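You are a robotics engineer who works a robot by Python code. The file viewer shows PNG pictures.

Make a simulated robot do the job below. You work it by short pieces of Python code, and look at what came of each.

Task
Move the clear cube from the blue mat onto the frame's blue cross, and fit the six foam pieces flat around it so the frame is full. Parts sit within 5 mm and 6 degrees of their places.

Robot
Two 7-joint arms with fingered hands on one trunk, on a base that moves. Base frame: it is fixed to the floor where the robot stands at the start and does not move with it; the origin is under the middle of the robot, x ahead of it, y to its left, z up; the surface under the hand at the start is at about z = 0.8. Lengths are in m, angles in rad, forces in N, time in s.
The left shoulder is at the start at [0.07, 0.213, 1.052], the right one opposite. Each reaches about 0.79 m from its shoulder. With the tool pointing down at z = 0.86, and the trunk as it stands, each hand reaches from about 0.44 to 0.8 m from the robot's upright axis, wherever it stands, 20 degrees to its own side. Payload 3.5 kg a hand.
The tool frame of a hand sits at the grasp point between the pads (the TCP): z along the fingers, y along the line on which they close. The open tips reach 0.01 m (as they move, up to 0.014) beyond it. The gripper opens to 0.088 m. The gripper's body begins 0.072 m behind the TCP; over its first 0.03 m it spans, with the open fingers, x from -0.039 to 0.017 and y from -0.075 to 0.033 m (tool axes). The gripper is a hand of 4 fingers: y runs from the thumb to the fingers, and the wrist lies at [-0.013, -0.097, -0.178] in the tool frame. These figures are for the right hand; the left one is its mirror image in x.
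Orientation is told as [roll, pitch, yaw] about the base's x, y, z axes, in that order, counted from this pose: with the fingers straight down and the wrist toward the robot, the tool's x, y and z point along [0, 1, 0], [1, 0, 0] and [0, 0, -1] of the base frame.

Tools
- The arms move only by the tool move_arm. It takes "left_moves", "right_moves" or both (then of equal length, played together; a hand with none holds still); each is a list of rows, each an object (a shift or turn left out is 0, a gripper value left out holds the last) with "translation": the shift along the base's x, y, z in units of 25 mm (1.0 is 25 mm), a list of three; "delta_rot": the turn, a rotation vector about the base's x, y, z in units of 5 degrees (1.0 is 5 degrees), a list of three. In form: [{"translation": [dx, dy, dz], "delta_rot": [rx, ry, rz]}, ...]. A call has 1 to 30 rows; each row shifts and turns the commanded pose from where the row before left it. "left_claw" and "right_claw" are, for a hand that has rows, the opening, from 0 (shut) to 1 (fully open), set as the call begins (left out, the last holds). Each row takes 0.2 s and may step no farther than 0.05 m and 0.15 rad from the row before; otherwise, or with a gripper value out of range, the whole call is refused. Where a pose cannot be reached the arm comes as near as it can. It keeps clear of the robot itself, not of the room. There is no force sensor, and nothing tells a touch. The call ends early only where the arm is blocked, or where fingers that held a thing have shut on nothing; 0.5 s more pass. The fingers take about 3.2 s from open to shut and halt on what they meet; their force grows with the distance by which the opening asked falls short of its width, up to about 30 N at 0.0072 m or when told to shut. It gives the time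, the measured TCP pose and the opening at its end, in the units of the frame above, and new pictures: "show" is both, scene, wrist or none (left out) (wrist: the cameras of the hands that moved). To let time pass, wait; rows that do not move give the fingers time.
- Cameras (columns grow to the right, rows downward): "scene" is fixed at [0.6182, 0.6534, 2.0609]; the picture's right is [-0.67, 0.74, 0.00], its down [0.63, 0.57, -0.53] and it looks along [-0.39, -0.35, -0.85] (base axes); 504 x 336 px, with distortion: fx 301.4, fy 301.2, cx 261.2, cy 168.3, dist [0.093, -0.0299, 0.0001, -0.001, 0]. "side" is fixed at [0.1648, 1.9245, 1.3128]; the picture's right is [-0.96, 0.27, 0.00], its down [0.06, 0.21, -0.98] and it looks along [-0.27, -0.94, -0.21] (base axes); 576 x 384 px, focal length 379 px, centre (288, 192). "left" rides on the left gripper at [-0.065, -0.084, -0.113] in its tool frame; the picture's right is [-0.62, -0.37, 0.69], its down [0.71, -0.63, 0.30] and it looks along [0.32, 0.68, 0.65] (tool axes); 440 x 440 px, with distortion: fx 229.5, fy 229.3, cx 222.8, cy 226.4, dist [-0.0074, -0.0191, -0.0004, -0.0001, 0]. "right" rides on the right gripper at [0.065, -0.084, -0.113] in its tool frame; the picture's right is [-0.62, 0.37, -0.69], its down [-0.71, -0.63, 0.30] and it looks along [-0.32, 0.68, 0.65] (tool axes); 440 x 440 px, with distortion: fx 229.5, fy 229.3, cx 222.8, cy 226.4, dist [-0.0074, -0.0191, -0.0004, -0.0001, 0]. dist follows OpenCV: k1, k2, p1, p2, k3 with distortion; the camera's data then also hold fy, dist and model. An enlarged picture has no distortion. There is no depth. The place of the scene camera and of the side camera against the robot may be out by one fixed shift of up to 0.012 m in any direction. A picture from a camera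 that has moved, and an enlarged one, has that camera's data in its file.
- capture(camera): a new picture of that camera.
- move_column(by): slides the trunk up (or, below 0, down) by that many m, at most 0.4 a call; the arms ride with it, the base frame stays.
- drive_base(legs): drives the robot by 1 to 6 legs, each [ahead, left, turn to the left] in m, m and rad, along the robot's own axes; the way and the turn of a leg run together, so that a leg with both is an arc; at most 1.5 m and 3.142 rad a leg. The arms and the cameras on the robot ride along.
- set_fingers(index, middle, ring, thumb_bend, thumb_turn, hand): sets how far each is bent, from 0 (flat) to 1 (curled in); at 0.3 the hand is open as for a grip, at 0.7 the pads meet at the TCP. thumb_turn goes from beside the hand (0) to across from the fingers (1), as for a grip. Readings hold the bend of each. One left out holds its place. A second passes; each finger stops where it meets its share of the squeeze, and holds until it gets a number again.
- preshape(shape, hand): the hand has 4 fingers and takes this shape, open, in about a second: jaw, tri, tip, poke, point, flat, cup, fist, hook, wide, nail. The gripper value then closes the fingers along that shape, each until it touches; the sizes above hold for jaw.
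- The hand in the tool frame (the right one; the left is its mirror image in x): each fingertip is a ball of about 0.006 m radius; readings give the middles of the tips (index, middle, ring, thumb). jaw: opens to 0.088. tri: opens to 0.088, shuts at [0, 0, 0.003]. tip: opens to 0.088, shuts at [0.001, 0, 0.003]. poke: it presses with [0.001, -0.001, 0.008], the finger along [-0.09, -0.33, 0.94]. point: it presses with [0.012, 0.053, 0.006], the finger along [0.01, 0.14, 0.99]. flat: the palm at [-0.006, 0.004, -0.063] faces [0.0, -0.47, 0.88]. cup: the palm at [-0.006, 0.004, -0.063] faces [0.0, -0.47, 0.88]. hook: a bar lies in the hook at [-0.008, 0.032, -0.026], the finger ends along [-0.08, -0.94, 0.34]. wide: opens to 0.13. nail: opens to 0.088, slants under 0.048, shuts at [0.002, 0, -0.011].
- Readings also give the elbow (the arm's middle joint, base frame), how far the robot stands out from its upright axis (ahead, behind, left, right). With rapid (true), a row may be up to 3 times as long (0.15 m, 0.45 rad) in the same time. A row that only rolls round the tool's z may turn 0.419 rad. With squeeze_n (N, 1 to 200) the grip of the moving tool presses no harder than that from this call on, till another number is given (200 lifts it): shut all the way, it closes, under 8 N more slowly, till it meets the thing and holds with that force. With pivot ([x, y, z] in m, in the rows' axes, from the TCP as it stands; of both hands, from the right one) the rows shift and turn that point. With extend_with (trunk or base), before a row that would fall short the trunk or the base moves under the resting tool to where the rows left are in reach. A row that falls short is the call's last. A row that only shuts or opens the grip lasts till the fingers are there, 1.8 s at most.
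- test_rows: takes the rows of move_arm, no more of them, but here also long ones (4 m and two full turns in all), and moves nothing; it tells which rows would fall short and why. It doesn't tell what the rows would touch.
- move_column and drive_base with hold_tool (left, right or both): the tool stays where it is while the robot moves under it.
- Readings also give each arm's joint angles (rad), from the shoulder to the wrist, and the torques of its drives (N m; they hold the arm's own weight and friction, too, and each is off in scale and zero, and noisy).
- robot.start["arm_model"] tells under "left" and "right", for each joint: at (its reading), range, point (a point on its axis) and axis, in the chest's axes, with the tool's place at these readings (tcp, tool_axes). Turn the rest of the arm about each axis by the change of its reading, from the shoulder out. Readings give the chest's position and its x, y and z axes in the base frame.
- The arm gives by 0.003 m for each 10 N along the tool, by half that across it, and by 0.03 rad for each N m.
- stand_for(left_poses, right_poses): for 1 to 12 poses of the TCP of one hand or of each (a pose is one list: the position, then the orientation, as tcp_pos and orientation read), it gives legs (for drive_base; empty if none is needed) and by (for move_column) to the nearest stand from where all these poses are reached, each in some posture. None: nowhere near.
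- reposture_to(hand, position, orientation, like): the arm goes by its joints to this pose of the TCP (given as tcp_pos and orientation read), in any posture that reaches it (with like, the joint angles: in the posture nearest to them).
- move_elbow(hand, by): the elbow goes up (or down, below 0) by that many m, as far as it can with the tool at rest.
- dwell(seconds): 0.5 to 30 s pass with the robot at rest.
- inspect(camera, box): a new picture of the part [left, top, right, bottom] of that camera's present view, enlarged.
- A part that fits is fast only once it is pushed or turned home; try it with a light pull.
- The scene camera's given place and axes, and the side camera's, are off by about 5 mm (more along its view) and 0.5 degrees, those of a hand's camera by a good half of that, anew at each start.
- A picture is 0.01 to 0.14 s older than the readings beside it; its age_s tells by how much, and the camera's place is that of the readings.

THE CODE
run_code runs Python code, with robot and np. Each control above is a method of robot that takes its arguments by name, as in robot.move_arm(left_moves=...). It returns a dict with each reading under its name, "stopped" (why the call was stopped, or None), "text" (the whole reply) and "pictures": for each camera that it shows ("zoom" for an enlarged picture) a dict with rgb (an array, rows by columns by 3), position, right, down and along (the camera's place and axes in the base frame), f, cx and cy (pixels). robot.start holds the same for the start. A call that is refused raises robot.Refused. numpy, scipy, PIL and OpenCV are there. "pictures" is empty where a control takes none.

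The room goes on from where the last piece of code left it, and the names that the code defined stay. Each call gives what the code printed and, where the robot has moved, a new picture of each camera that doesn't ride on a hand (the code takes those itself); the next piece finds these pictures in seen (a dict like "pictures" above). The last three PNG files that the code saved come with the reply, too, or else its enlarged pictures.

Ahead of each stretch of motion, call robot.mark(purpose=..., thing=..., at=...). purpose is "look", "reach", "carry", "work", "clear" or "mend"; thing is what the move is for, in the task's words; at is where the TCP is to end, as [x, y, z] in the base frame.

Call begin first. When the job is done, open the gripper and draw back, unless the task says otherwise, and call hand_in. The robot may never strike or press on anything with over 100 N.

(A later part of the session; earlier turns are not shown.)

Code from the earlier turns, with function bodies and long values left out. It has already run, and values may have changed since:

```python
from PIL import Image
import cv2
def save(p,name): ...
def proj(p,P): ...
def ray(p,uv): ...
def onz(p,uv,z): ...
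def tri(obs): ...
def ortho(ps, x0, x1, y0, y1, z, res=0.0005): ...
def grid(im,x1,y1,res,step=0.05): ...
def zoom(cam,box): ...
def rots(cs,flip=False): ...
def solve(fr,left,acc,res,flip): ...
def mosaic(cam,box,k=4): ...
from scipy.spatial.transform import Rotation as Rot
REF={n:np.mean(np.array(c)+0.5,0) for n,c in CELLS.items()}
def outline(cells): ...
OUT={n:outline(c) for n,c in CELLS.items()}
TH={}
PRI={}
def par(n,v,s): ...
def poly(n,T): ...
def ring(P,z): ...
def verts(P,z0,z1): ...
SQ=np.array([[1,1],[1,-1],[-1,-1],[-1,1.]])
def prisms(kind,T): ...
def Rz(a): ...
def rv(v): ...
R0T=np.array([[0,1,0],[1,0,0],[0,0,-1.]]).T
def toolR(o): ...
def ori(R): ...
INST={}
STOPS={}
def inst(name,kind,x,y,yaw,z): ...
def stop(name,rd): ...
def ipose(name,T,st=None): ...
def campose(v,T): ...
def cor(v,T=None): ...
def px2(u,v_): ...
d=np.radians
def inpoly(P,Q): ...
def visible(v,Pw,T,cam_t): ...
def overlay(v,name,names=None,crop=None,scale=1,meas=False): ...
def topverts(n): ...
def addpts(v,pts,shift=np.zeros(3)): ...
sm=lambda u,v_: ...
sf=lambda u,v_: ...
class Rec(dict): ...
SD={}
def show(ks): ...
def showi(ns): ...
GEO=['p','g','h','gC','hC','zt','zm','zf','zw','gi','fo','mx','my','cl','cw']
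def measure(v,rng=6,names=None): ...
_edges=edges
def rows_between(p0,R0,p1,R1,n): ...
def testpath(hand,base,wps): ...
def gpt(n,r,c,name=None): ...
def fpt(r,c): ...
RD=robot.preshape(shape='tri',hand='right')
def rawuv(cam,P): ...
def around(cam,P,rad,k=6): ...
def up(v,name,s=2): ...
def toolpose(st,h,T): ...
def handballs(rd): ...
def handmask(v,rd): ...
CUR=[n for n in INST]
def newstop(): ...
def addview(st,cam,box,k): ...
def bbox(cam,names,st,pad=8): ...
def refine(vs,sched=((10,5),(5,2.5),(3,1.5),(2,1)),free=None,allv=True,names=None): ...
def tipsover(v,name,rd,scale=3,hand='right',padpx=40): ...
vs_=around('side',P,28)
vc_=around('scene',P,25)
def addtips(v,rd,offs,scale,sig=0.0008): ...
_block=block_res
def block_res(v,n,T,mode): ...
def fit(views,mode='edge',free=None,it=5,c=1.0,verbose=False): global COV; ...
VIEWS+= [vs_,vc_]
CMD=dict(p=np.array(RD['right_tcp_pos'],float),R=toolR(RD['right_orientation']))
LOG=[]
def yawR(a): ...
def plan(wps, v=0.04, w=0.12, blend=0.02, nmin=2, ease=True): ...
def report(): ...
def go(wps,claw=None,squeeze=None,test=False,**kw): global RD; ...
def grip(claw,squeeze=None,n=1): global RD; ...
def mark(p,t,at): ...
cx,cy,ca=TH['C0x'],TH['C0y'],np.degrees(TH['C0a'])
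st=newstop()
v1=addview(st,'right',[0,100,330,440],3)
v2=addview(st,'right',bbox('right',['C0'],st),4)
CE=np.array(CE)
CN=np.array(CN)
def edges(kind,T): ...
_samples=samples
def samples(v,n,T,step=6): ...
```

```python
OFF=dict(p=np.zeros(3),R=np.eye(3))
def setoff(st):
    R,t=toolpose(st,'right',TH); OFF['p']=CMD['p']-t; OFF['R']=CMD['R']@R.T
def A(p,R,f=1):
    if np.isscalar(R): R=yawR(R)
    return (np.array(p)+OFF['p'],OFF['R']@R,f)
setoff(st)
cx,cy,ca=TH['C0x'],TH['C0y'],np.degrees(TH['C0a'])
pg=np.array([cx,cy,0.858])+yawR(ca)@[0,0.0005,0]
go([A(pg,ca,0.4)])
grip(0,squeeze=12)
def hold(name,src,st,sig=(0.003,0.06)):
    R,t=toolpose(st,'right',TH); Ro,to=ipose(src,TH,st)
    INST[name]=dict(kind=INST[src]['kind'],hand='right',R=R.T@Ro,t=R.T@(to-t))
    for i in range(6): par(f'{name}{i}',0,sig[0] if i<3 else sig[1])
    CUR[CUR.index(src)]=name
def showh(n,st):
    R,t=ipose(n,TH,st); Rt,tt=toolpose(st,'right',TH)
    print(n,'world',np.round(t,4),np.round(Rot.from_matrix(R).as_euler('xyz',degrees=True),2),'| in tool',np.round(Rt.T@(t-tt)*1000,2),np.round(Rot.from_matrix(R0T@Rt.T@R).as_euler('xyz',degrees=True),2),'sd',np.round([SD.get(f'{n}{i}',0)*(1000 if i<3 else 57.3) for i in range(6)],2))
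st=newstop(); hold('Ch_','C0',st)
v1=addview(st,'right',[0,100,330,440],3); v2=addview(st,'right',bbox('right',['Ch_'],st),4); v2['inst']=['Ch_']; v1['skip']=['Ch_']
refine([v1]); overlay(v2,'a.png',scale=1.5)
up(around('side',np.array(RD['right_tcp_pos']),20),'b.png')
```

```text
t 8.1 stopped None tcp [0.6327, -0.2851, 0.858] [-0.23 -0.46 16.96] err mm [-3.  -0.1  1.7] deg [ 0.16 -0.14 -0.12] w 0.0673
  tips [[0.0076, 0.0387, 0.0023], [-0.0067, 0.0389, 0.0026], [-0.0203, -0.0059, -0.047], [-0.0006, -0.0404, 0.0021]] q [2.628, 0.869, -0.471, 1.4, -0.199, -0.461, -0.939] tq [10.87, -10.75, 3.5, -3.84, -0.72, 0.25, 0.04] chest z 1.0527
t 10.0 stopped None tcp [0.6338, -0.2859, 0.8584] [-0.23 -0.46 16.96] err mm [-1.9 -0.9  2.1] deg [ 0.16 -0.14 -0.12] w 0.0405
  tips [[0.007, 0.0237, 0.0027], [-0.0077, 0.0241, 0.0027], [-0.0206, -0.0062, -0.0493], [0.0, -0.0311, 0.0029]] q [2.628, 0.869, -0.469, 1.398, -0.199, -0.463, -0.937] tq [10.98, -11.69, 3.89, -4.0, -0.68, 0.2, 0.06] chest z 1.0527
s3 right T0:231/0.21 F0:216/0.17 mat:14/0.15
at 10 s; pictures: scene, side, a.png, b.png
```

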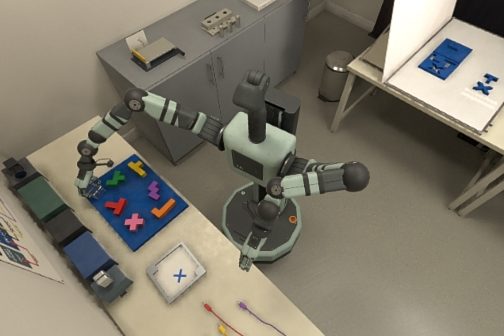

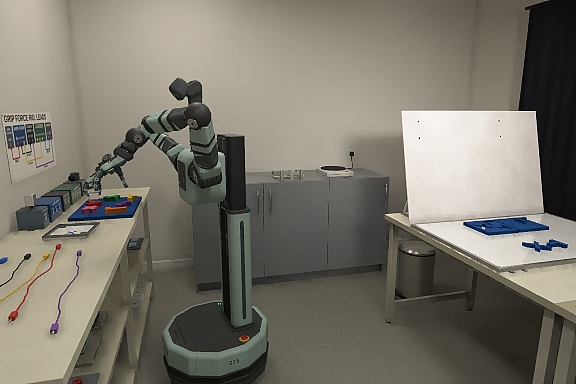

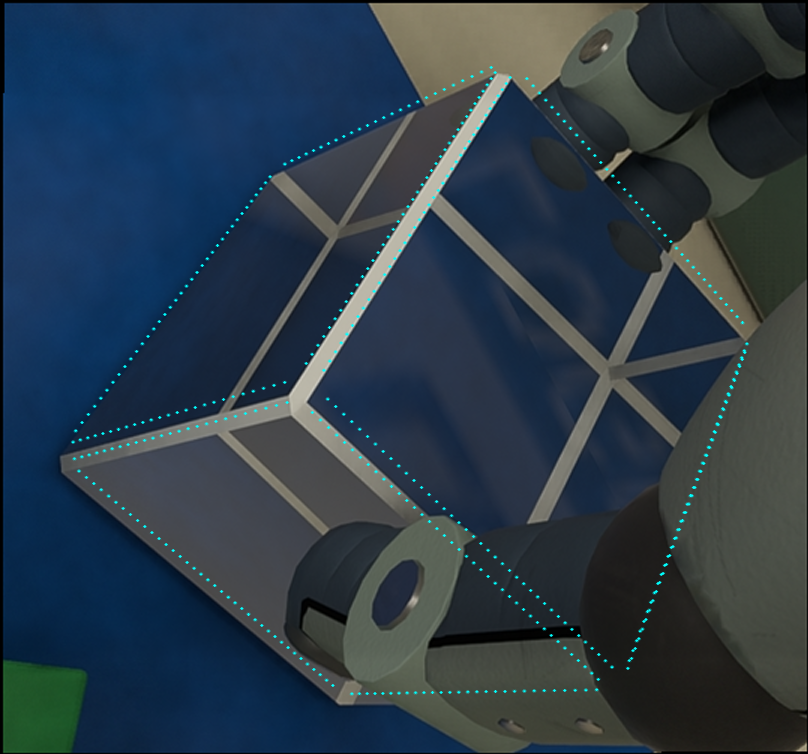

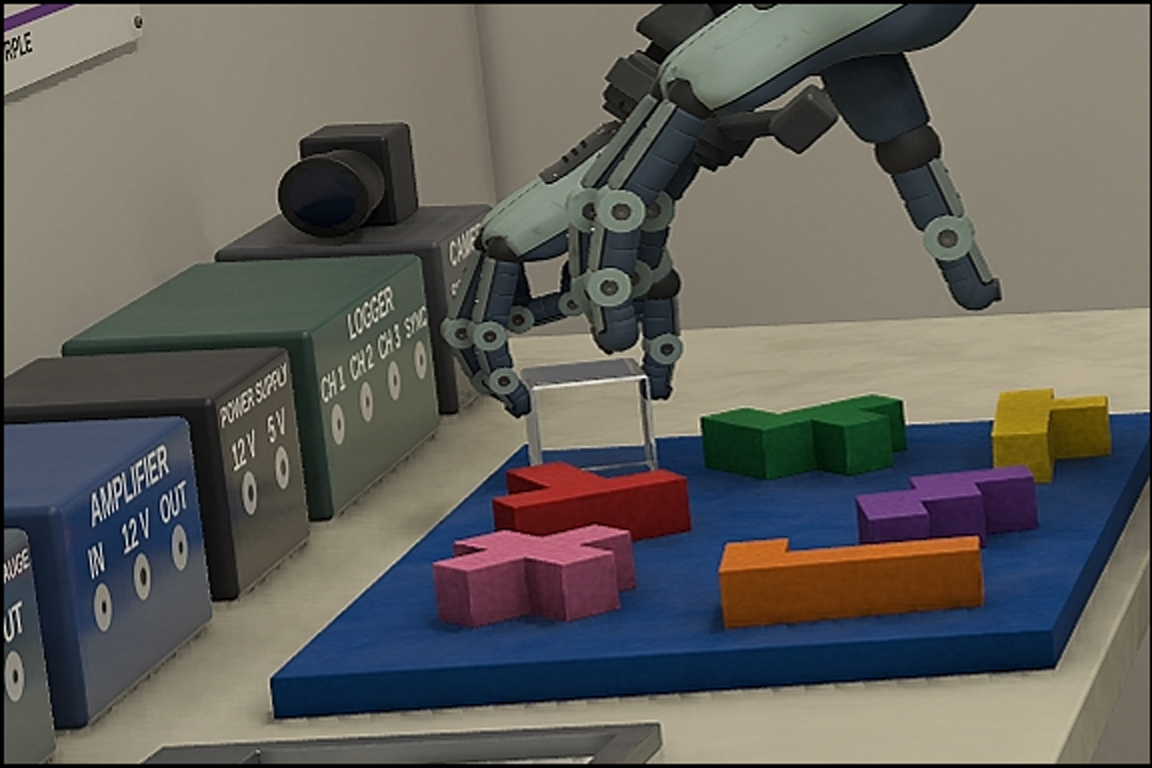

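```python
def search(v,n,st_=0.002,sr=0.04,N=400,iters=14,seed=0):
    rng=np.random.default_rng(seed); s=samples(v,n,TH,8); ei,ss,uv,tg,Pw=s
    ok=~v['mask'][uv[:,1].astype(int),uv[:,0].astype(int)]; Pw=Pw[ok]; nr=np.c_[-tg[ok,1],tg[ok,0]]
    R,t=ipose(n,TH,v['st']); Pl=(Pw-t)@R; c=cor(v); hand='hand' in INST[n]
    ctr=np.array([0,0,TH['hC' if INST[n]['kind']=='C' else 'h']-0.006])
    mu=np.zeros(6); S=np.array([st_]*3+[sr]*3) if hand else np.array([st_,st_,1e-9,1e-9,1e-9,sr]); Cv=np.diag(S**2); G={}
    for sg in (4,2,1):
        im=cv2.GaussianBlur(v['rgb'].astype(np.float32),(0,0),0.8); gx=cv2.Sobel(im,cv2.CV_32F,1,0)/8; gy=cv2.Sobel(im,cv2.CV_32F,0,1)/8
        J=np.stack([(gx*gx).sum(2),(gx*gy).sum(2),(gy*gy).sum(2)],-1); J/=(J[...,0]+J[...,2]+30)[...,None]; G[sg]=cv2.GaussianBlur(J,(0,0),sg)
    h,w=v['rgb'].shape[:2]
    for it in range(iters):
        J=G[4 if it<5 else 2 if it<10 else 1]; X=rng.multivariate_normal(mu,Cv,N)
        Q=np.einsum('nij,kj->nki',Rot.from_rotvec(X[:,3:]).as_matrix(),Pl-ctr)+ctr+X[:,None,:3]; u=proj(c,Q@R.T+t)
        j=J[np.clip(u[...,1],0,h-1).astype(int),np.clip(u[...,0],0,w-1).astype(int)]
        sc=((j[...,0]-j[...,2])*(nr[:,0]**2-nr[:,1]**2)+4*j[...,1]*nr[:,0]*nr[:,1]).mean(1)
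        el=X[np.argsort(-sc)[:N//10]]; mu=el.mean(0); Cv=np.cov(el.T)*1.3+np.diag((S*0.02)**2)
    Rn=R@rv(mu[3:]); tn=t+R@(ctr+mu[:3]-rv(mu[3:])@ctr)
    setpose(n,Rn,tn,v['st']); return sc.max()
def setpose(n,Rn,tn,st):
    if 'hand' in INST[n]:
        Rt,tt=toolpose(st,'right',TH); INST[n]['R']=Rt.T@Rn; INST[n]['t']=Rt.T@(tn-tt)
        for i in range(6): TH[f'{n}{i}']=0.
    else:
        TH[n+'x'],TH[n+'y']=tn[:2]; a=np.arctan2(Rn[1,0],Rn[0,0]); TH[n+'a']+=(a-TH[n+'a']+np.pi)%(2*np.pi)-np.pi
print(search(v2,'Ch_')); refine([v2],((3,1.5),(2,1))); showh('Ch_',st); show(['gC','hC','bv']); overlay(v2,'a.png',scale=1.5)
fa=np.degrees(TH['framea']); pc=fpt(3,2)
Rt,tt=toolpose(st,'right',TH); Ro,to=ipose('Ch_',TH,st); rel=Rt.T@(to-tt)
pp=np.r_[pc,TH['zf']]-yawR(fa)@rel; print(pp)
mark('carry','clear cube',pp)
p0=CMD['p'].copy()
go([(np.r_[p0[:2],0.925],CMD['R'],0.6),(np.r_[pp[:2],0.915],fa),(pp+[0,0,0.012],fa,0.5)],blend=0.035)
```

```text
0.8218313931920888
s3 right Ch_:244/0.06
Ch_ world [ 0.6323 -0.288   0.8158] [-0.   -0.13 17.18] | in tool [-0.8  -2.01 42.94] [0.28 0.29 0.14] sd [0.57 0.54 0.92 0.31 0.28 0.23]
gC=0.48±0.11  hC=47.17±0.38  bv=1.25±0.06
[0.62189682 0.25174967 0.85215997]
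t 15.6 stopped None tcp [0.6188, 0.2506, 0.8655] [ 0.23  0.   -5.04] err mm [-3.1 -1.1  1.3] deg [ 0.23 -0.02 -0.07] w 0.0391
  tips [[0.0064, 0.023, 0.0039], [-0.007, 0.0224, 0.0022], [-0.0215, -0.0043, -0.0546], [0.0012, -0.0311, 0.0031]] q [2.309, -0.234, 0.543, 1.513, 0.693, -0.192, 0.419] tq [17.87, 3.33, 1.0, -4.06, 0.32, 0.72, 0.01] chest z 1.0497
at 16 s; pictures: scene, side, a.png
```

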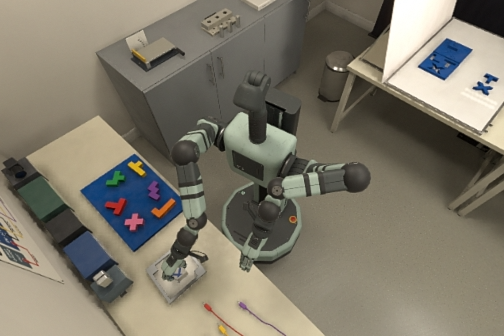

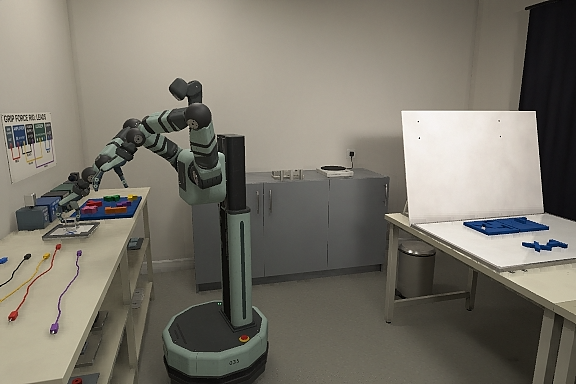

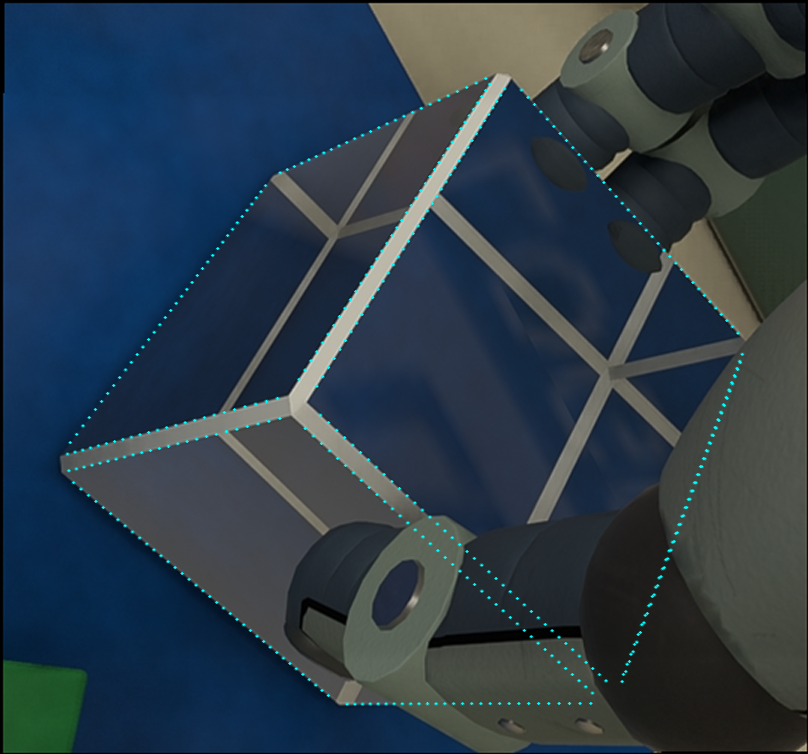

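```python
def inframe(n,st):
    R,t=ipose(n,TH,st); Rf,tf=ipose('frame',TH); k=INST[n]['kind']
    e=Rf.T@(t-tf)-np.r_[-(REF[k]-3)*TH['p'],TH['zf']]; a=Rot.from_matrix(Rf.T@R).as_euler('xyz',degrees=True)
    print(n,'off its place: mm',np.round(e*1000,2),'deg',np.round(a,2)); return e,a
PRI['hC']=(0.0469,0.0001); PRI['gC']=(0.0005,0.00005)
st=newstop(); hold('Ch','Ch_',st)
v1=addview(st,'right',[0,60,330,440],3); v3=addview(st,'left',bbox('left',['frame','Ch'],st),5); v4=addview(st,'scene',bbox('scene',['frame'],st,2),6); v5=addview(st,'side',bbox('side',['frame','Ch'],st,2),6)
for v in (v1,v3,v4,v5): v['inst']=['frame','Ch']
refine([v1,v3,v4,v5],names=['frame'])
print(search(v1,'Ch',0.001,0.03)); refine([v1],((3,1.5),(2,1)),names=['Ch']); inframe('Ch',st)
refine([v1,v3],((2.5,1.5),(2,1)),names=['Ch']); showh('Ch',st); inframe('Ch',st); show(GEO); showi(['frame']);show([f'{st}rightn{i}' for i in range(6)])
overlay(v1,'a.png'); overlay(v3,'b.png'); overlay(v4,'c.png',scale=2)
```

```text
s4 right frame:280/0.25
s4 left frame:196/0.32
s4 scene frame:238/0.42
s4 side frame:218/0.25
0.6072004665621473
s4 right frame:280/0.25 Ch:177/0.07
Ch off its place: mm [-5.46 -0.92 14.32] deg [1.09 0.73 0.24]
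s4 right frame:280/0.38 Ch:179/0.43
s4 left frame:196/0.35 Ch:241/0.26
Ch world [0.6141 0.251  0.8244] [ 1.09  0.69 -4.76] | in tool [-0.39 -4.81 41.08] [0.87 0.71 0.23] sd [0.52 0.46 0.65 0.22 0.25 0.21]
Ch off its place: mm [-5.79 -0.39 14.98] deg [1.09 0.69 0.28]
p=23.95±0.03  g=0.53±0.02  h=23.44±0.07  gC=0.50±0.04  hC=46.92±0.09  zt=799.34±0.63  zm=816.24±0.54  zf=809.39±0.55  zw=818.29±0.55  gi=-0.93±0.07  fo=83.61±0.09  mx=139.32±0.14  my=199.26±0.21  cl=24.86±0.08  cw=4.22±0.04
frame x 0.6178 y 0.2270 yaw -5.03
s4rightn0=0.07±0.33  s4rightn1=0.19±0.31  s4rightn2=-0.05±0.26  s4rightn3=-0.18±1.17  s4rightn4=-0.38±1.24  s4rightn5=0.94±1.11
at 16 s; pictures: a.png, b.png, c.png
```

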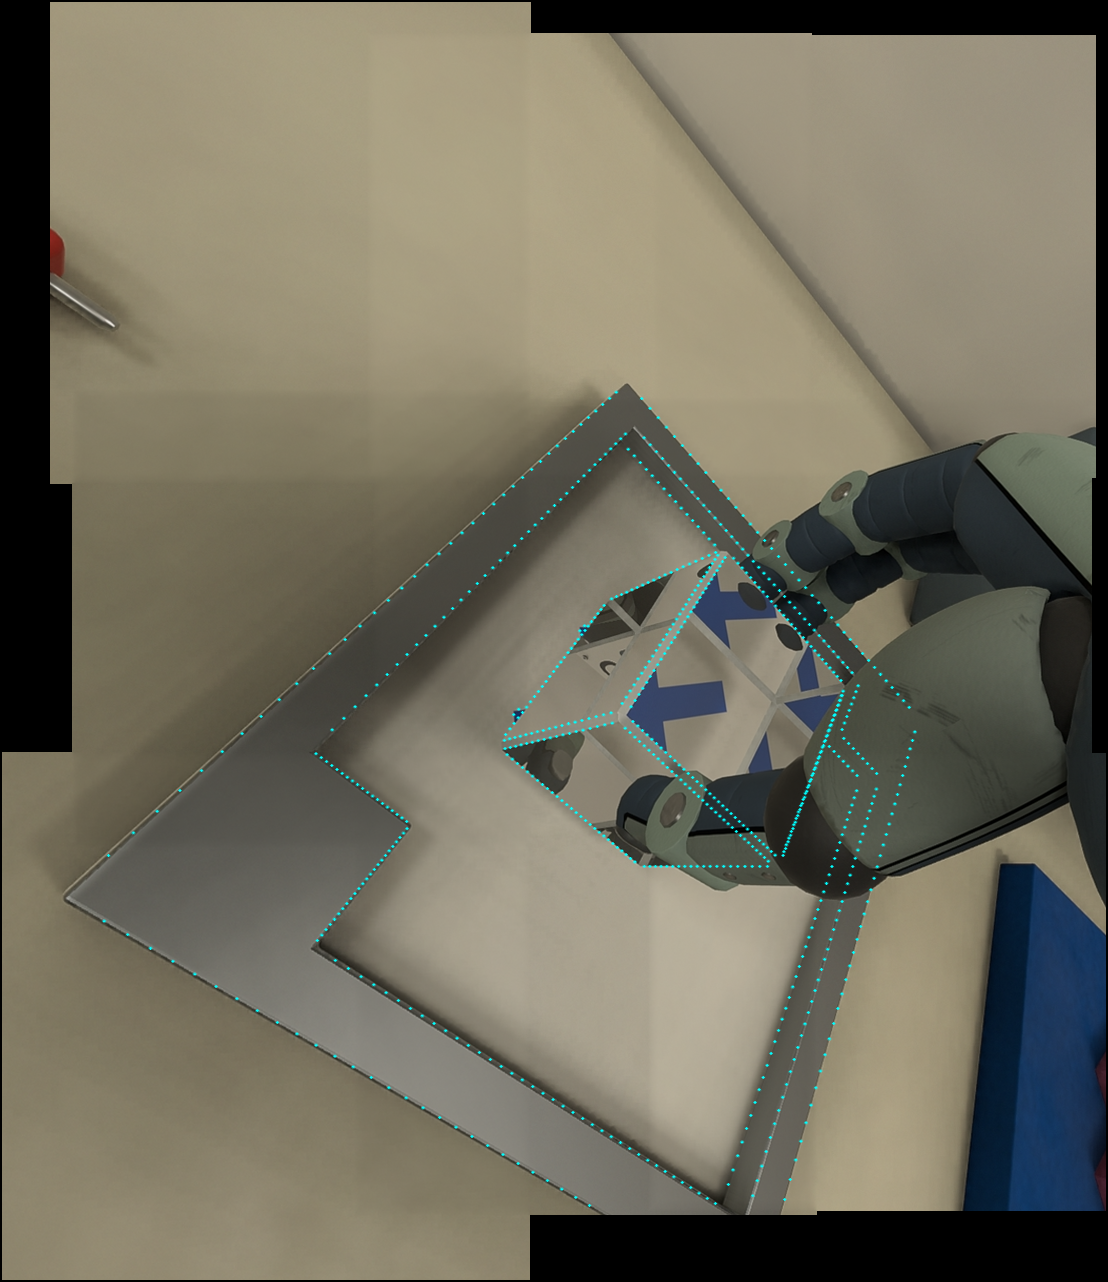

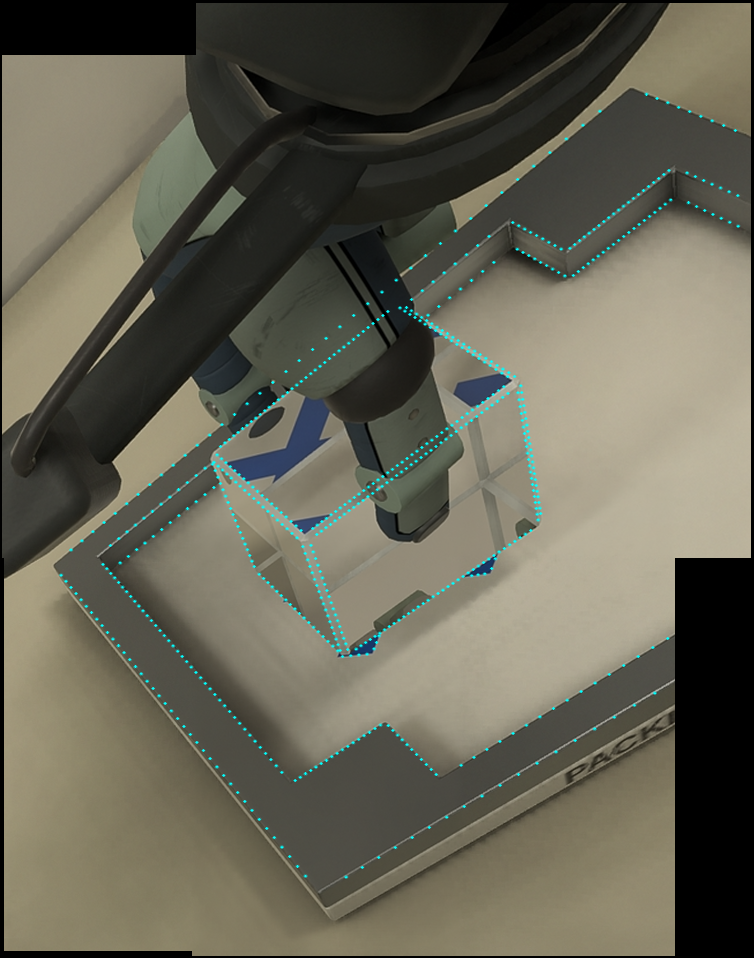

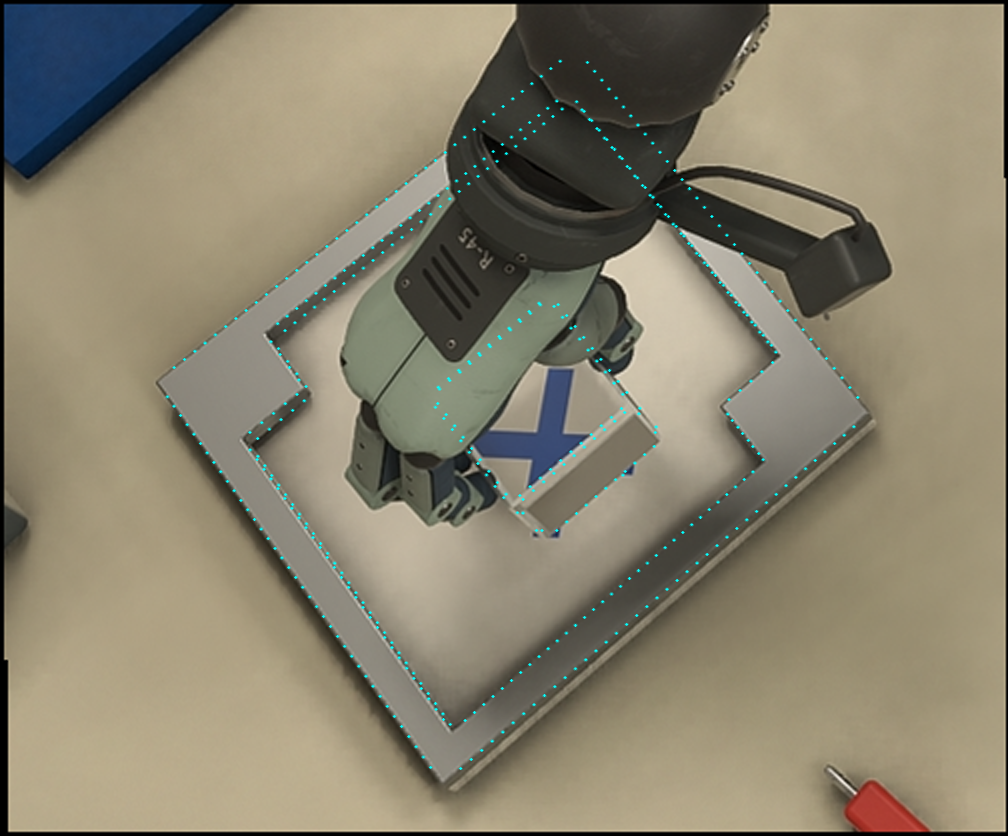

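```python
def bright(im,g=0.7): return np.clip(255*(im/255.)**g,0,255).astype(np.uint8)
ims=[]
for (r,c,z) in [(0,0,'zw'),(5,1,'zw'),(6,1,'zw'),(6.45,-0.45,'zw'),(6,6,'zw'),(5,0,'zw')]:
    u=rawuv('right',np.r_[fpt(r,c),TH[z]]); u=np.clip(u,30,410)
    ims.append(bright(zoom('right',[u[0]-30,u[1]-30,u[0]+30,u[1]+30])['rgb']))
Image.fromarray(np.vstack([np.hstack(ims[:3]),np.hstack(ims[3:])])).save('a.png')
overlay(v3,'b.png',crop=[190,290,570,690],scale=3)
```

```text
at 16 s; pictures: a.png, b.png
```

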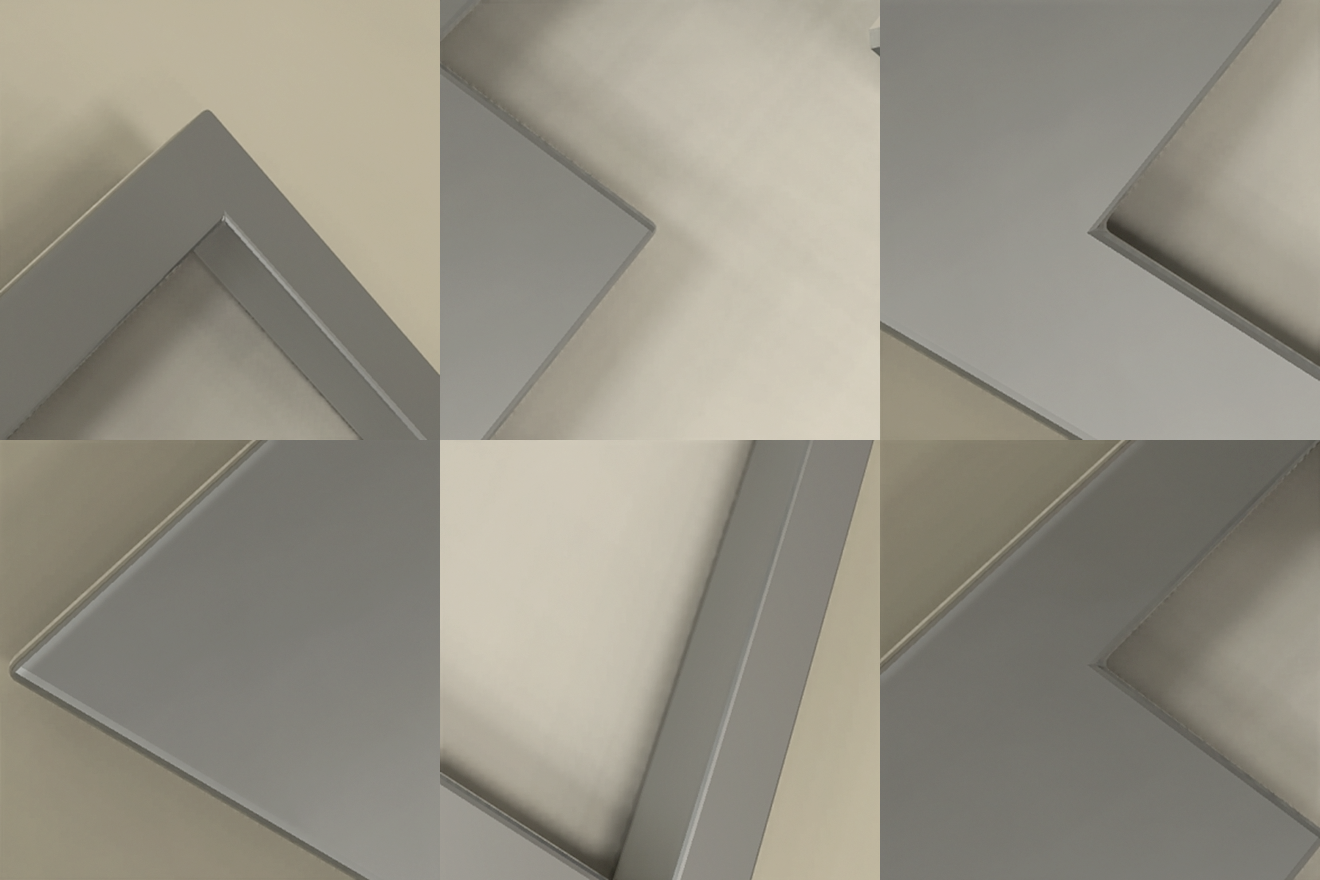

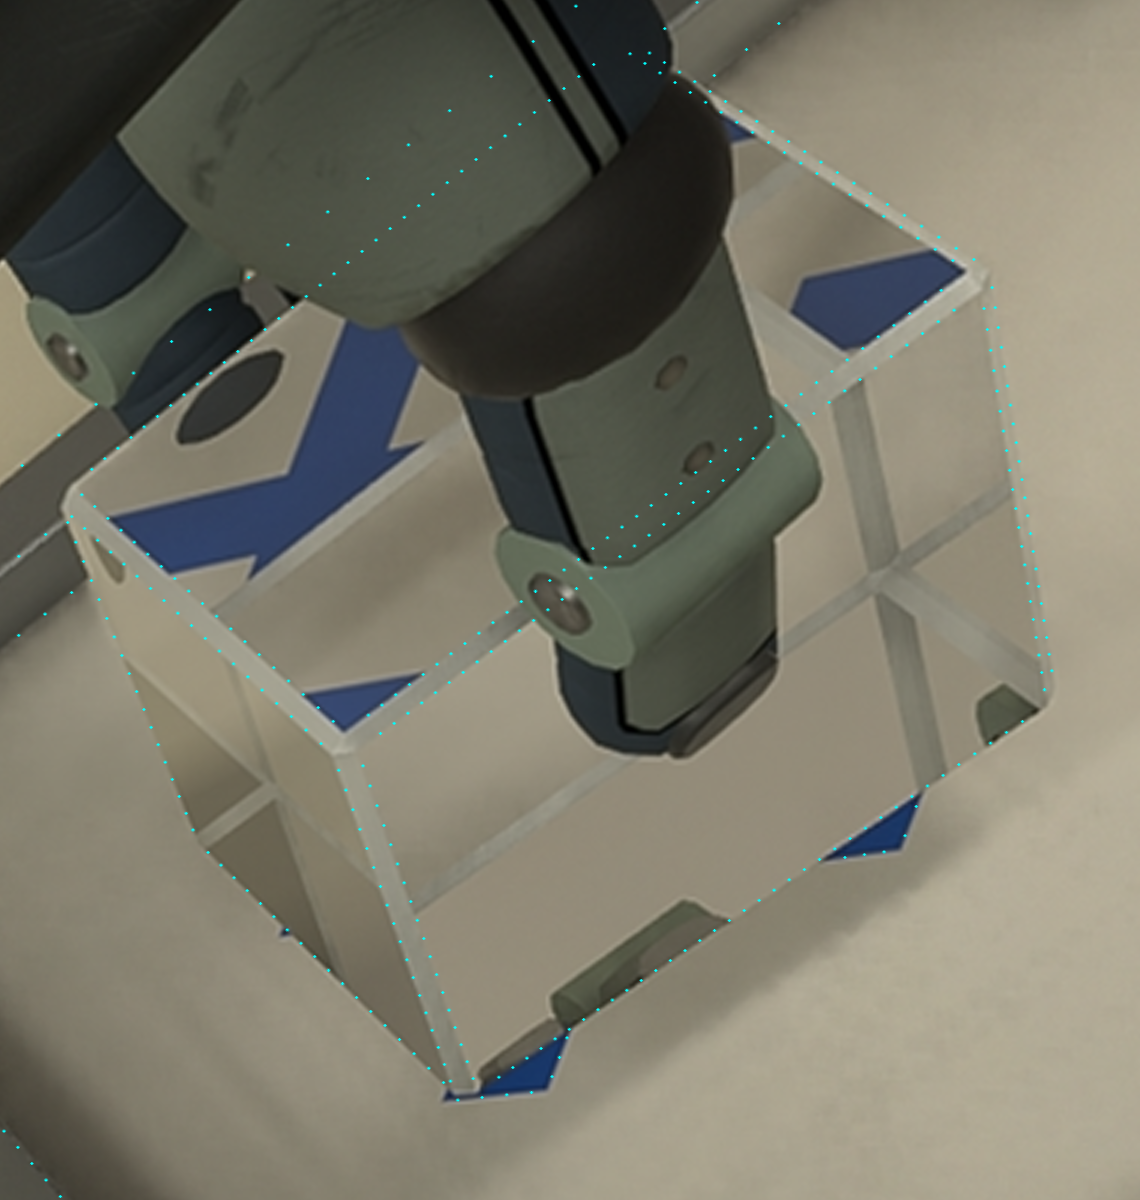

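```python
par('fb',0.0007,0.0003); par('zb',0.0003,0.0005)
_V,_I=OUT['in']
def edges(kind,T):
    if kind=='C':
        hs=np.array([T['p']-T['gC']]*2+[T['hC']/2]); hb=hs-T['bv']; m=CE[:,0]*hs+CE[:,1]*hb+[0,0,hs[2]]
        return np.stack([m-CE[:,2]*hb,m+CE[:,2]*hb],1)
    E=_edges(kind,T)
    if kind=='frame':
        P=poly('in',T); fb=T['fb']
        E=np.concatenate([ring(P+_I*fb,T['zw']),ring(P,T['zw']-fb),ring(SQ*(T['fo']-fb),T['zw']),ring(SQ*T['fo'],T['zw']-fb),ring(P,T['zf']+T['zb']),E[-12:]+[T['cx'],T['cy'],0]])
    return E
def _nrm(P,sgn):
    D=np.roll(P,-1,0)-P; D/=np.linalg.norm(D,axis=1,keepdims=True); ar=np.sum(P[:,0]*np.roll(P[:,1],-1)-np.roll(P[:,0],-1)*P[:,1])
    return np.c_[D[:,1],-D[:,0],np.zeros(len(P))]*np.sign(ar)*sgn
ni=_nrm(poly('in',TH),-1); no=_nrm(SQ,1); Z=np.array([0,0,1.])
FN=np.array([(Z,(n+Z)/2**.5) for n in ni]+[(n,(n+Z)/2**.5) for n in ni]+[(Z,(n+Z)/2**.5) for n in no]+[(n,(n+Z)/2**.5) for n in no]+[(n,-Z) for n in ni]+[(Z,-Z)]*12)
_samples2=samples
def samples(v,n,T,step=6):
    s=_samples2(v,n,T,step)
    if s is None or INST[n]['kind']!='frame': return s
    R,t=ipose(n,T,v['st']); D=(campose(v,T)[1]-s[4])@R; D/=np.linalg.norm(D,axis=1,keepdims=True)
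    q=np.einsum('ijk,ik->ij',FN[s[0]],D); ok=(q.max(1)>np.where(s[0]>=24,0.15,0))&(q.min(1)<0)
    return tuple(a[ok] for a in s) if ok.any() else None
_prisms=prisms
def prisms(kind,T):
    if kind=='frame': return [(SQ*T['fo'],T['zf'],T['zw']-T['fb'],poly('in',T))]
    return _prisms(kind,T)
TH['zw']+=0.0003; TH['fo']+=0.0002; TH['gi']=-0.0007
v3['m'].pop('Ch')
fv=[v for v in VIEWS if 'frame' in v.get('m',{})]
refine(fv,((4,2),(3,1.5),(2,1)),names=['frame']); refine([v1],((3,1.5),(2,1)),names=['Ch']); inframe('Ch',st)
refine([v3],((2,1),(2,1)),names=['Ch']); inframe('Ch',st); showh('Ch',st); show(GEO+['fb','zb','cx','cy']); 
print([(v['cam'],np.median(np.abs(block_res(v,'Ch',TH,'edge')))) for v in (v1,v3)])
overlay(v3,'b.png',crop=[190,290,570,690],scale=3)
```

```text
s0 scene X0:70/0.09 T0:77/0.06 L0:85/0.14 W0:65/0.07 Y0:62/0.14 F0:64/0.07 mat:199/0.22 frame:214/0.34
s0 side X0:52/0.25 T0:39/0.16 L0:68/0.13 W0:36/0.23 Y0:28/0.10 F0:44/0.16 mat:155/0.31 frame:168/0.11
s0 left X0:218/0.26 T0:119/0.14 L0:130/0.14 mat:98/0.18 frame:277/0.20
s1 right X0:101/0.13 T0:113/0.11 L0:104/0.21 mat:96/0.14 frame:256/0.12
s1 left frame:277/0.14
s4 right Ch:179/0.07 frame:218/0.19
s4 left frame:132/0.23
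s4 scene frame:103/0.38
s4 side frame:138/0.10
s4 right frame:218/0.19 Ch:178/0.07
Ch off its place: mm [-5.56 -0.51 14.12] deg [1.06 0.78 0.16]
s4 left frame:132/0.25 Ch:244/0.12
Ch off its place: mm [-5.63 -0.42 14.33] deg [1.04 0.78 0.21]
Ch world [0.6143 0.2509 0.8239] [ 1.04  0.78 -4.83] | in tool [-0.6  -4.56 41.48] [0.8  0.78 0.23] sd [0.51 0.46 0.65 0.19 0.23 0.18]
p=23.94±0.03  g=0.53±0.02  h=23.43±0.07  gC=0.49±0.04  hC=46.92±0.09  zt=799.45±0.63  zm=816.34±0.54  zf=809.60±0.56  zw=818.32±0.57  gi=-0.74±0.08  fo=83.66±0.11  mx=139.27±0.14  my=199.17±0.21  cl=24.83±0.08  cw=4.21±0.04  fb=0.49±0.23  zb=-0.29±0.14  cx=-0.10±0.10  cy=0.01±0.07
[('right', np.float64(0.09075094915966275)), ('left', np.float64(0.11917651289138576))]
at 16 s; pictures: b.png
```

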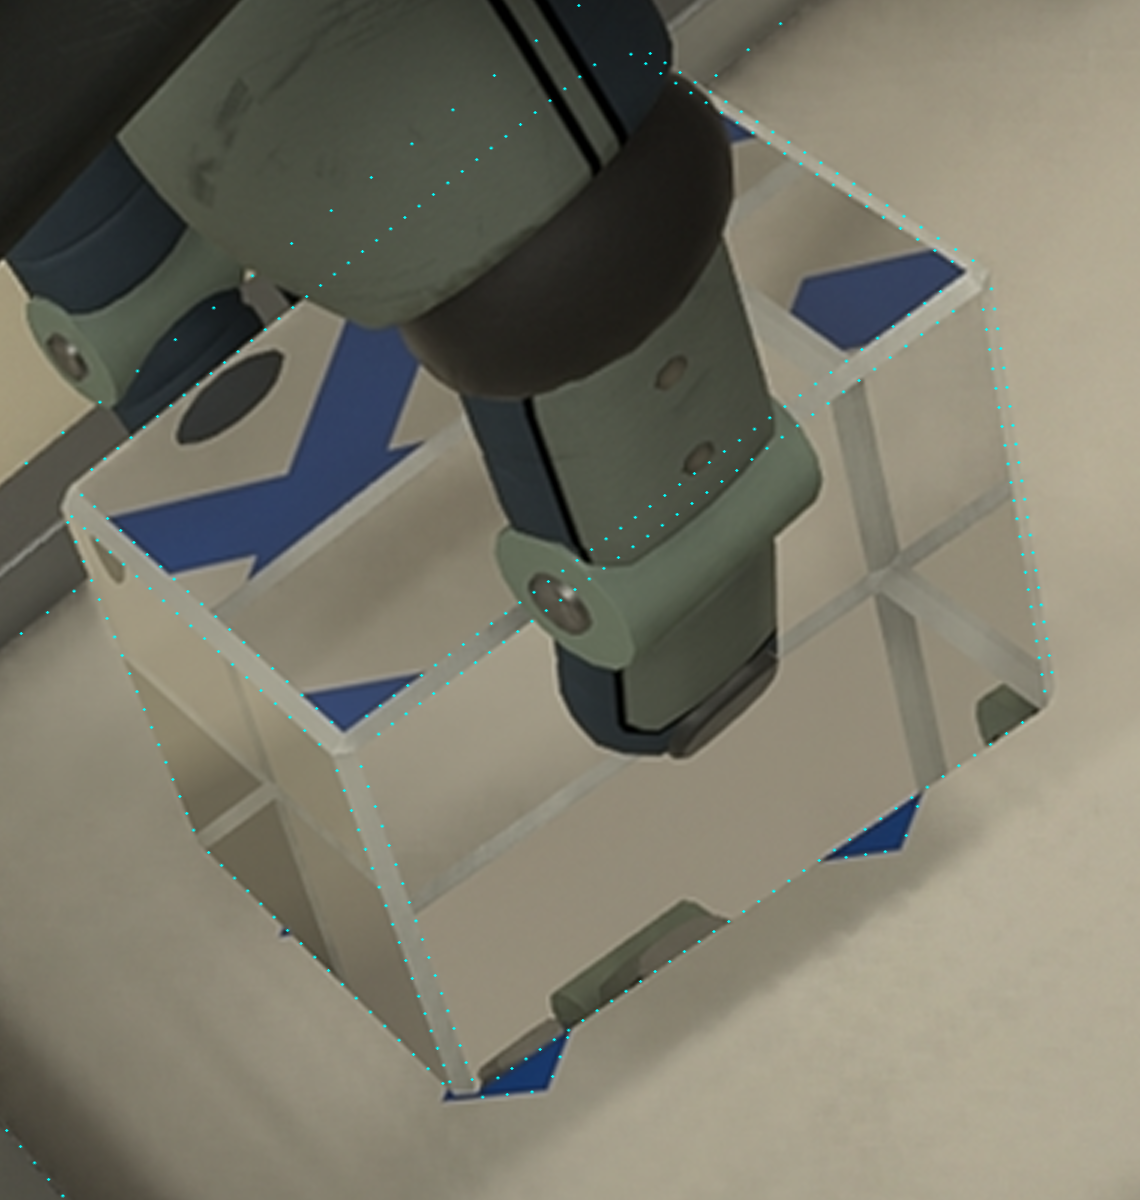

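```python
def target(n,st,off=(0,0,0),dyaw=0):
    # tool pose that puts the held part on its place (+ offset in the frame's axes, m)
    R,t=ipose(n,TH,st); Rt,tt=toolpose(st,'right',TH); Rf,tf=ipose('frame',TH); k=INST[n]['kind']
    tg=tf+Rf@(np.r_[-(REF[k]-3)*TH['p'],TH['zf']]+off); D=Rf@Rz(d(dyaw))@R.T
    return tg+D@(tt-t),D@Rt
def localfree(st,names): 
    pre=tuple([st+'right']); ks={n+s for n in names for s in list('012345xya')}|{f's4leftn{i}' for i in range(0)}
    return lambda k:k.startswith(pre) or k.startswith(st+'left') or k in ks
def look(held=None,new=None,srch=(0.0015,0.03),cams=('right','left'),scale=0.8):
    global st,VV
    st=newstop()
    if held: hold(new,held,st)
    ns=[n for n in CUR if n=='frame' or n.endswith('p') or n==new]; fixed=[n for n in ns if n!=new]
    VV=[]
    for cam in cams:
        b=bbox(cam,ns,st,4)
        if cam=='right': b=[max(b[0],0),max(b[1],40),min(b[2],340),min(b[3],440)]
        v=addview(st,cam,b,{'right':3,'left':5}.get(cam,6)); v['inst']=list(ns); VV.append(v)
    refine(VV,((10,5),(5,2.5),(3,1.5),(2,1)),free=localfree(st,[]),allv=False,names=[n for n in fixed if n!='Cp'])
    if new:
        print('score',round(search(VV[0],new,*srch),2)); fr=localfree(st,[new])
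        refine(VV[:1],((3,1.5),(2,1)),free=fr,allv=False,names=[new]); inframe(new,st)
        refine(VV,((2,1),(2,1)),free=fr,allv=False); showh(new,st); inframe(new,st)
    setoff(st); show([f'{st}rightn{i}' for i in range(6)])
    for v,f in zip(VV,'abc'): overlay(v,f+'.png',scale=scale if v['cam'] in('left','right') else 1.6)
setoff(st); p,R=target('Ch',st,(-0.002,0,0.004))
go([A(p,R,0.15)],squeeze=4,nmin=4)
look('Ch','Ch2',(0.002,0.02))
```

```text
t 16.9 stopped None tcp [0.6228, 0.2514, 0.8554] [-1.03 -0.97 -5.04] err mm [-2.3 -1.2  1.5] deg [-0.01 -0.19  0.12] w 0.0423
  tips [[0.0079, 0.0239, 0.0026], [-0.0068, 0.0239, 0.0026], [-0.0212, -0.004, -0.0544], [-0.0001, -0.0319, 0.0034]] q [2.278, -0.264, 0.524, 1.487, 0.703, -0.178, 0.419] tq [17.57, 3.41, 1.21, -4.07, 0.39, 0.62, 0.05] chest z 1.0497
s5 right frame:212/0.27
s5 left frame:103/0.27
score 0.65
s5 right frame:212/0.27 Ch2:182/0.05
Ch2 off its place: mm [-1.06 -0.25  3.4 ] deg [ 0.66 -0.46  0.83]
s5 right Ch2:184/0.18 frame:212/0.26
s5 left Ch2:221/0.16 frame:100/0.29
Ch2 world [0.6188 0.2506 0.8133] [ 0.43 -0.49 -4.23] | in tool [ 0.24 -5.47 42.79] [1.53 0.49 0.83] sd [0.19 0.23 0.45 0.2  0.23 0.18]
Ch2 off its place: mm [-1.12 -0.33  3.67] deg [ 0.43 -0.49  0.81]
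s5rightn0=0.76±0.06  s5rightn1=-0.68±0.10  s5rightn2=0.75±0.13  s5rightn3=-1.03±1.07  s5rightn4=-0.38±1.19  s5rightn5=-0.20±0.92
at 17 s; pictures: scene, side, a.png, b.png
```

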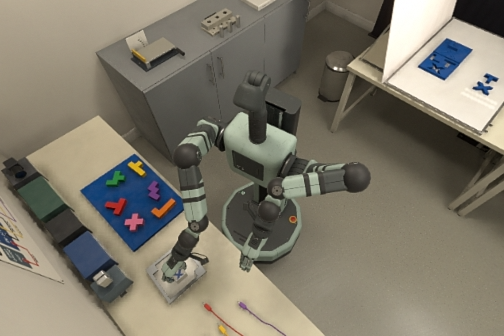

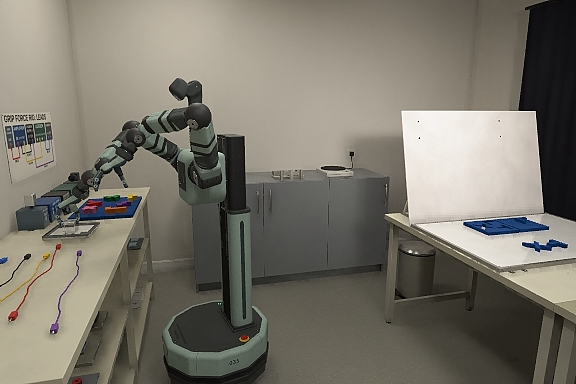

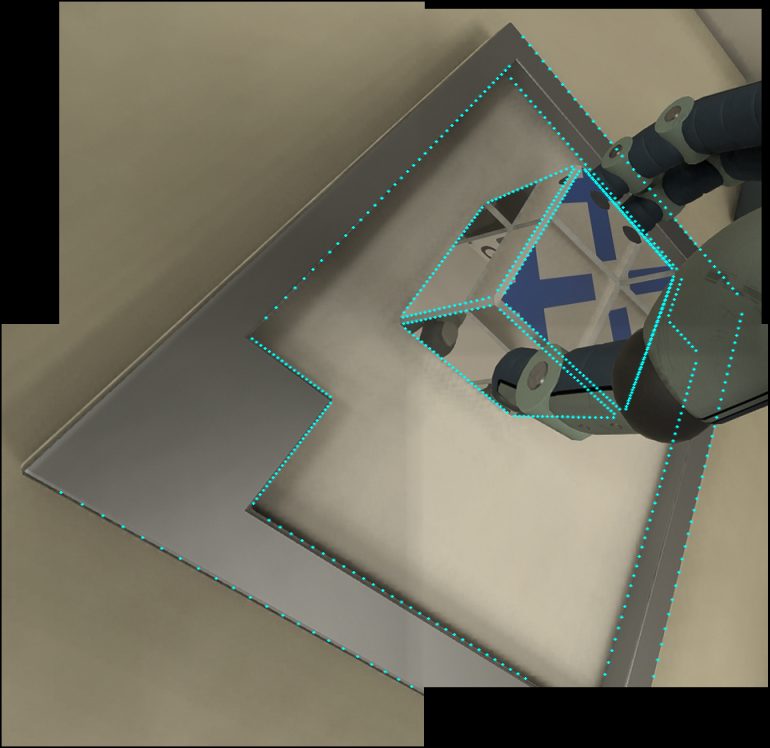

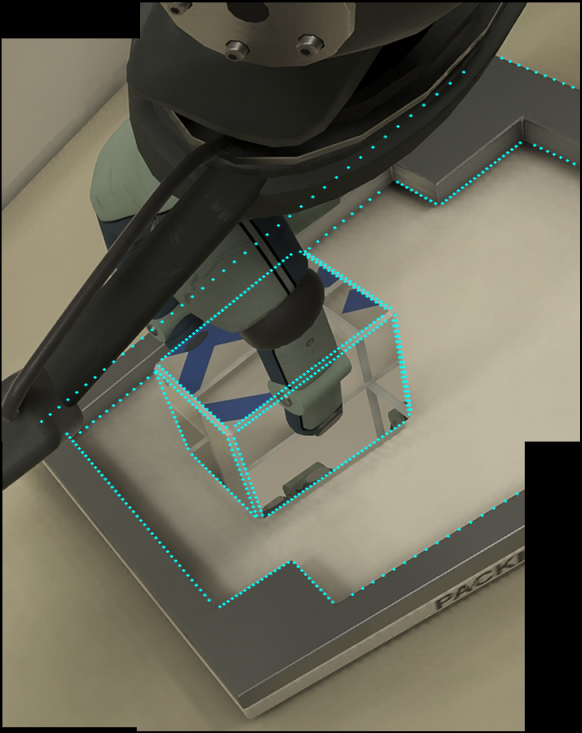

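```python
def stop(name,rd):
    for h in ('left','right'):
        STOPS[name,h]=(toolR(rd[h+'_orientation']),np.array(rd[h+'_tcp_pos'],float))
        for i in range(6): par(f'{name}{h}n{i}',0,0.0006 if i<3 else 0.002)
for k in list(PRI):
    if k[0]=='s' and ('rightn' in k or 'leftn' in k): PRI[k]=(0,0.0006 if int(k[-1])<3 else 0.002)
p,R=target('Ch2',st,(0,0,-0.0004))
go([A(p,R,0.1)],nmin=2,ease=False)
look('Ch2','Ch3',(0.001,0.015))
```

```text
t 17.9 stopped None tcp [0.6246, 0.2528, 0.8516] [-1.55 -0.4  -5.96] err mm [-2.  -0.3  1.8] deg [-0.08 -0.1   0.01] w 0.0424
  tips [[0.0071, 0.0226, 0.0043], [-0.0068, 0.0239, 0.0026], [-0.0211, -0.004, -0.0526], [0.001, -0.0328, 0.0031]] q [2.244, -0.258, 0.546, 1.449, 0.749, -0.187, 0.4] tq [17.96, 2.29, 1.51, -3.8, 0.42, 0.54, 0.07] chest z 1.0521
s6 right frame:186/0.18
s6 left frame:104/0.24
score 0.52
s6 right frame:186/0.17 Ch3:165/0.28
Ch3 off its place: mm [ 0.43 -0.11  0.44] deg [-0.44  0.18 -1.28]
s6 right Ch3:164/0.25 frame:185/0.18
s6 left Ch3:178/0.50 frame:105/0.26
Ch3 world [0.6204 0.251  0.81  ] [-0.17  0.22 -6.16] | in tool [-0.18 -3.61 41.09] [ 1.45  0.54 -0.23] sd [0.23 0.33 0.69 0.29 0.29 0.23]
Ch3 off its place: mm [0.39 0.22 0.41] deg [-0.17  0.22 -1.12]
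s6rightn0=-0.73±0.07  s6rightn1=-0.84±0.11  s6rightn2=-0.50±0.16  s6rightn3=-1.09±1.30  s6rightn4=1.64±1.50  s6rightn5=0.85±1.04
at 18 s; pictures: scene, side, a.png, b.png
```

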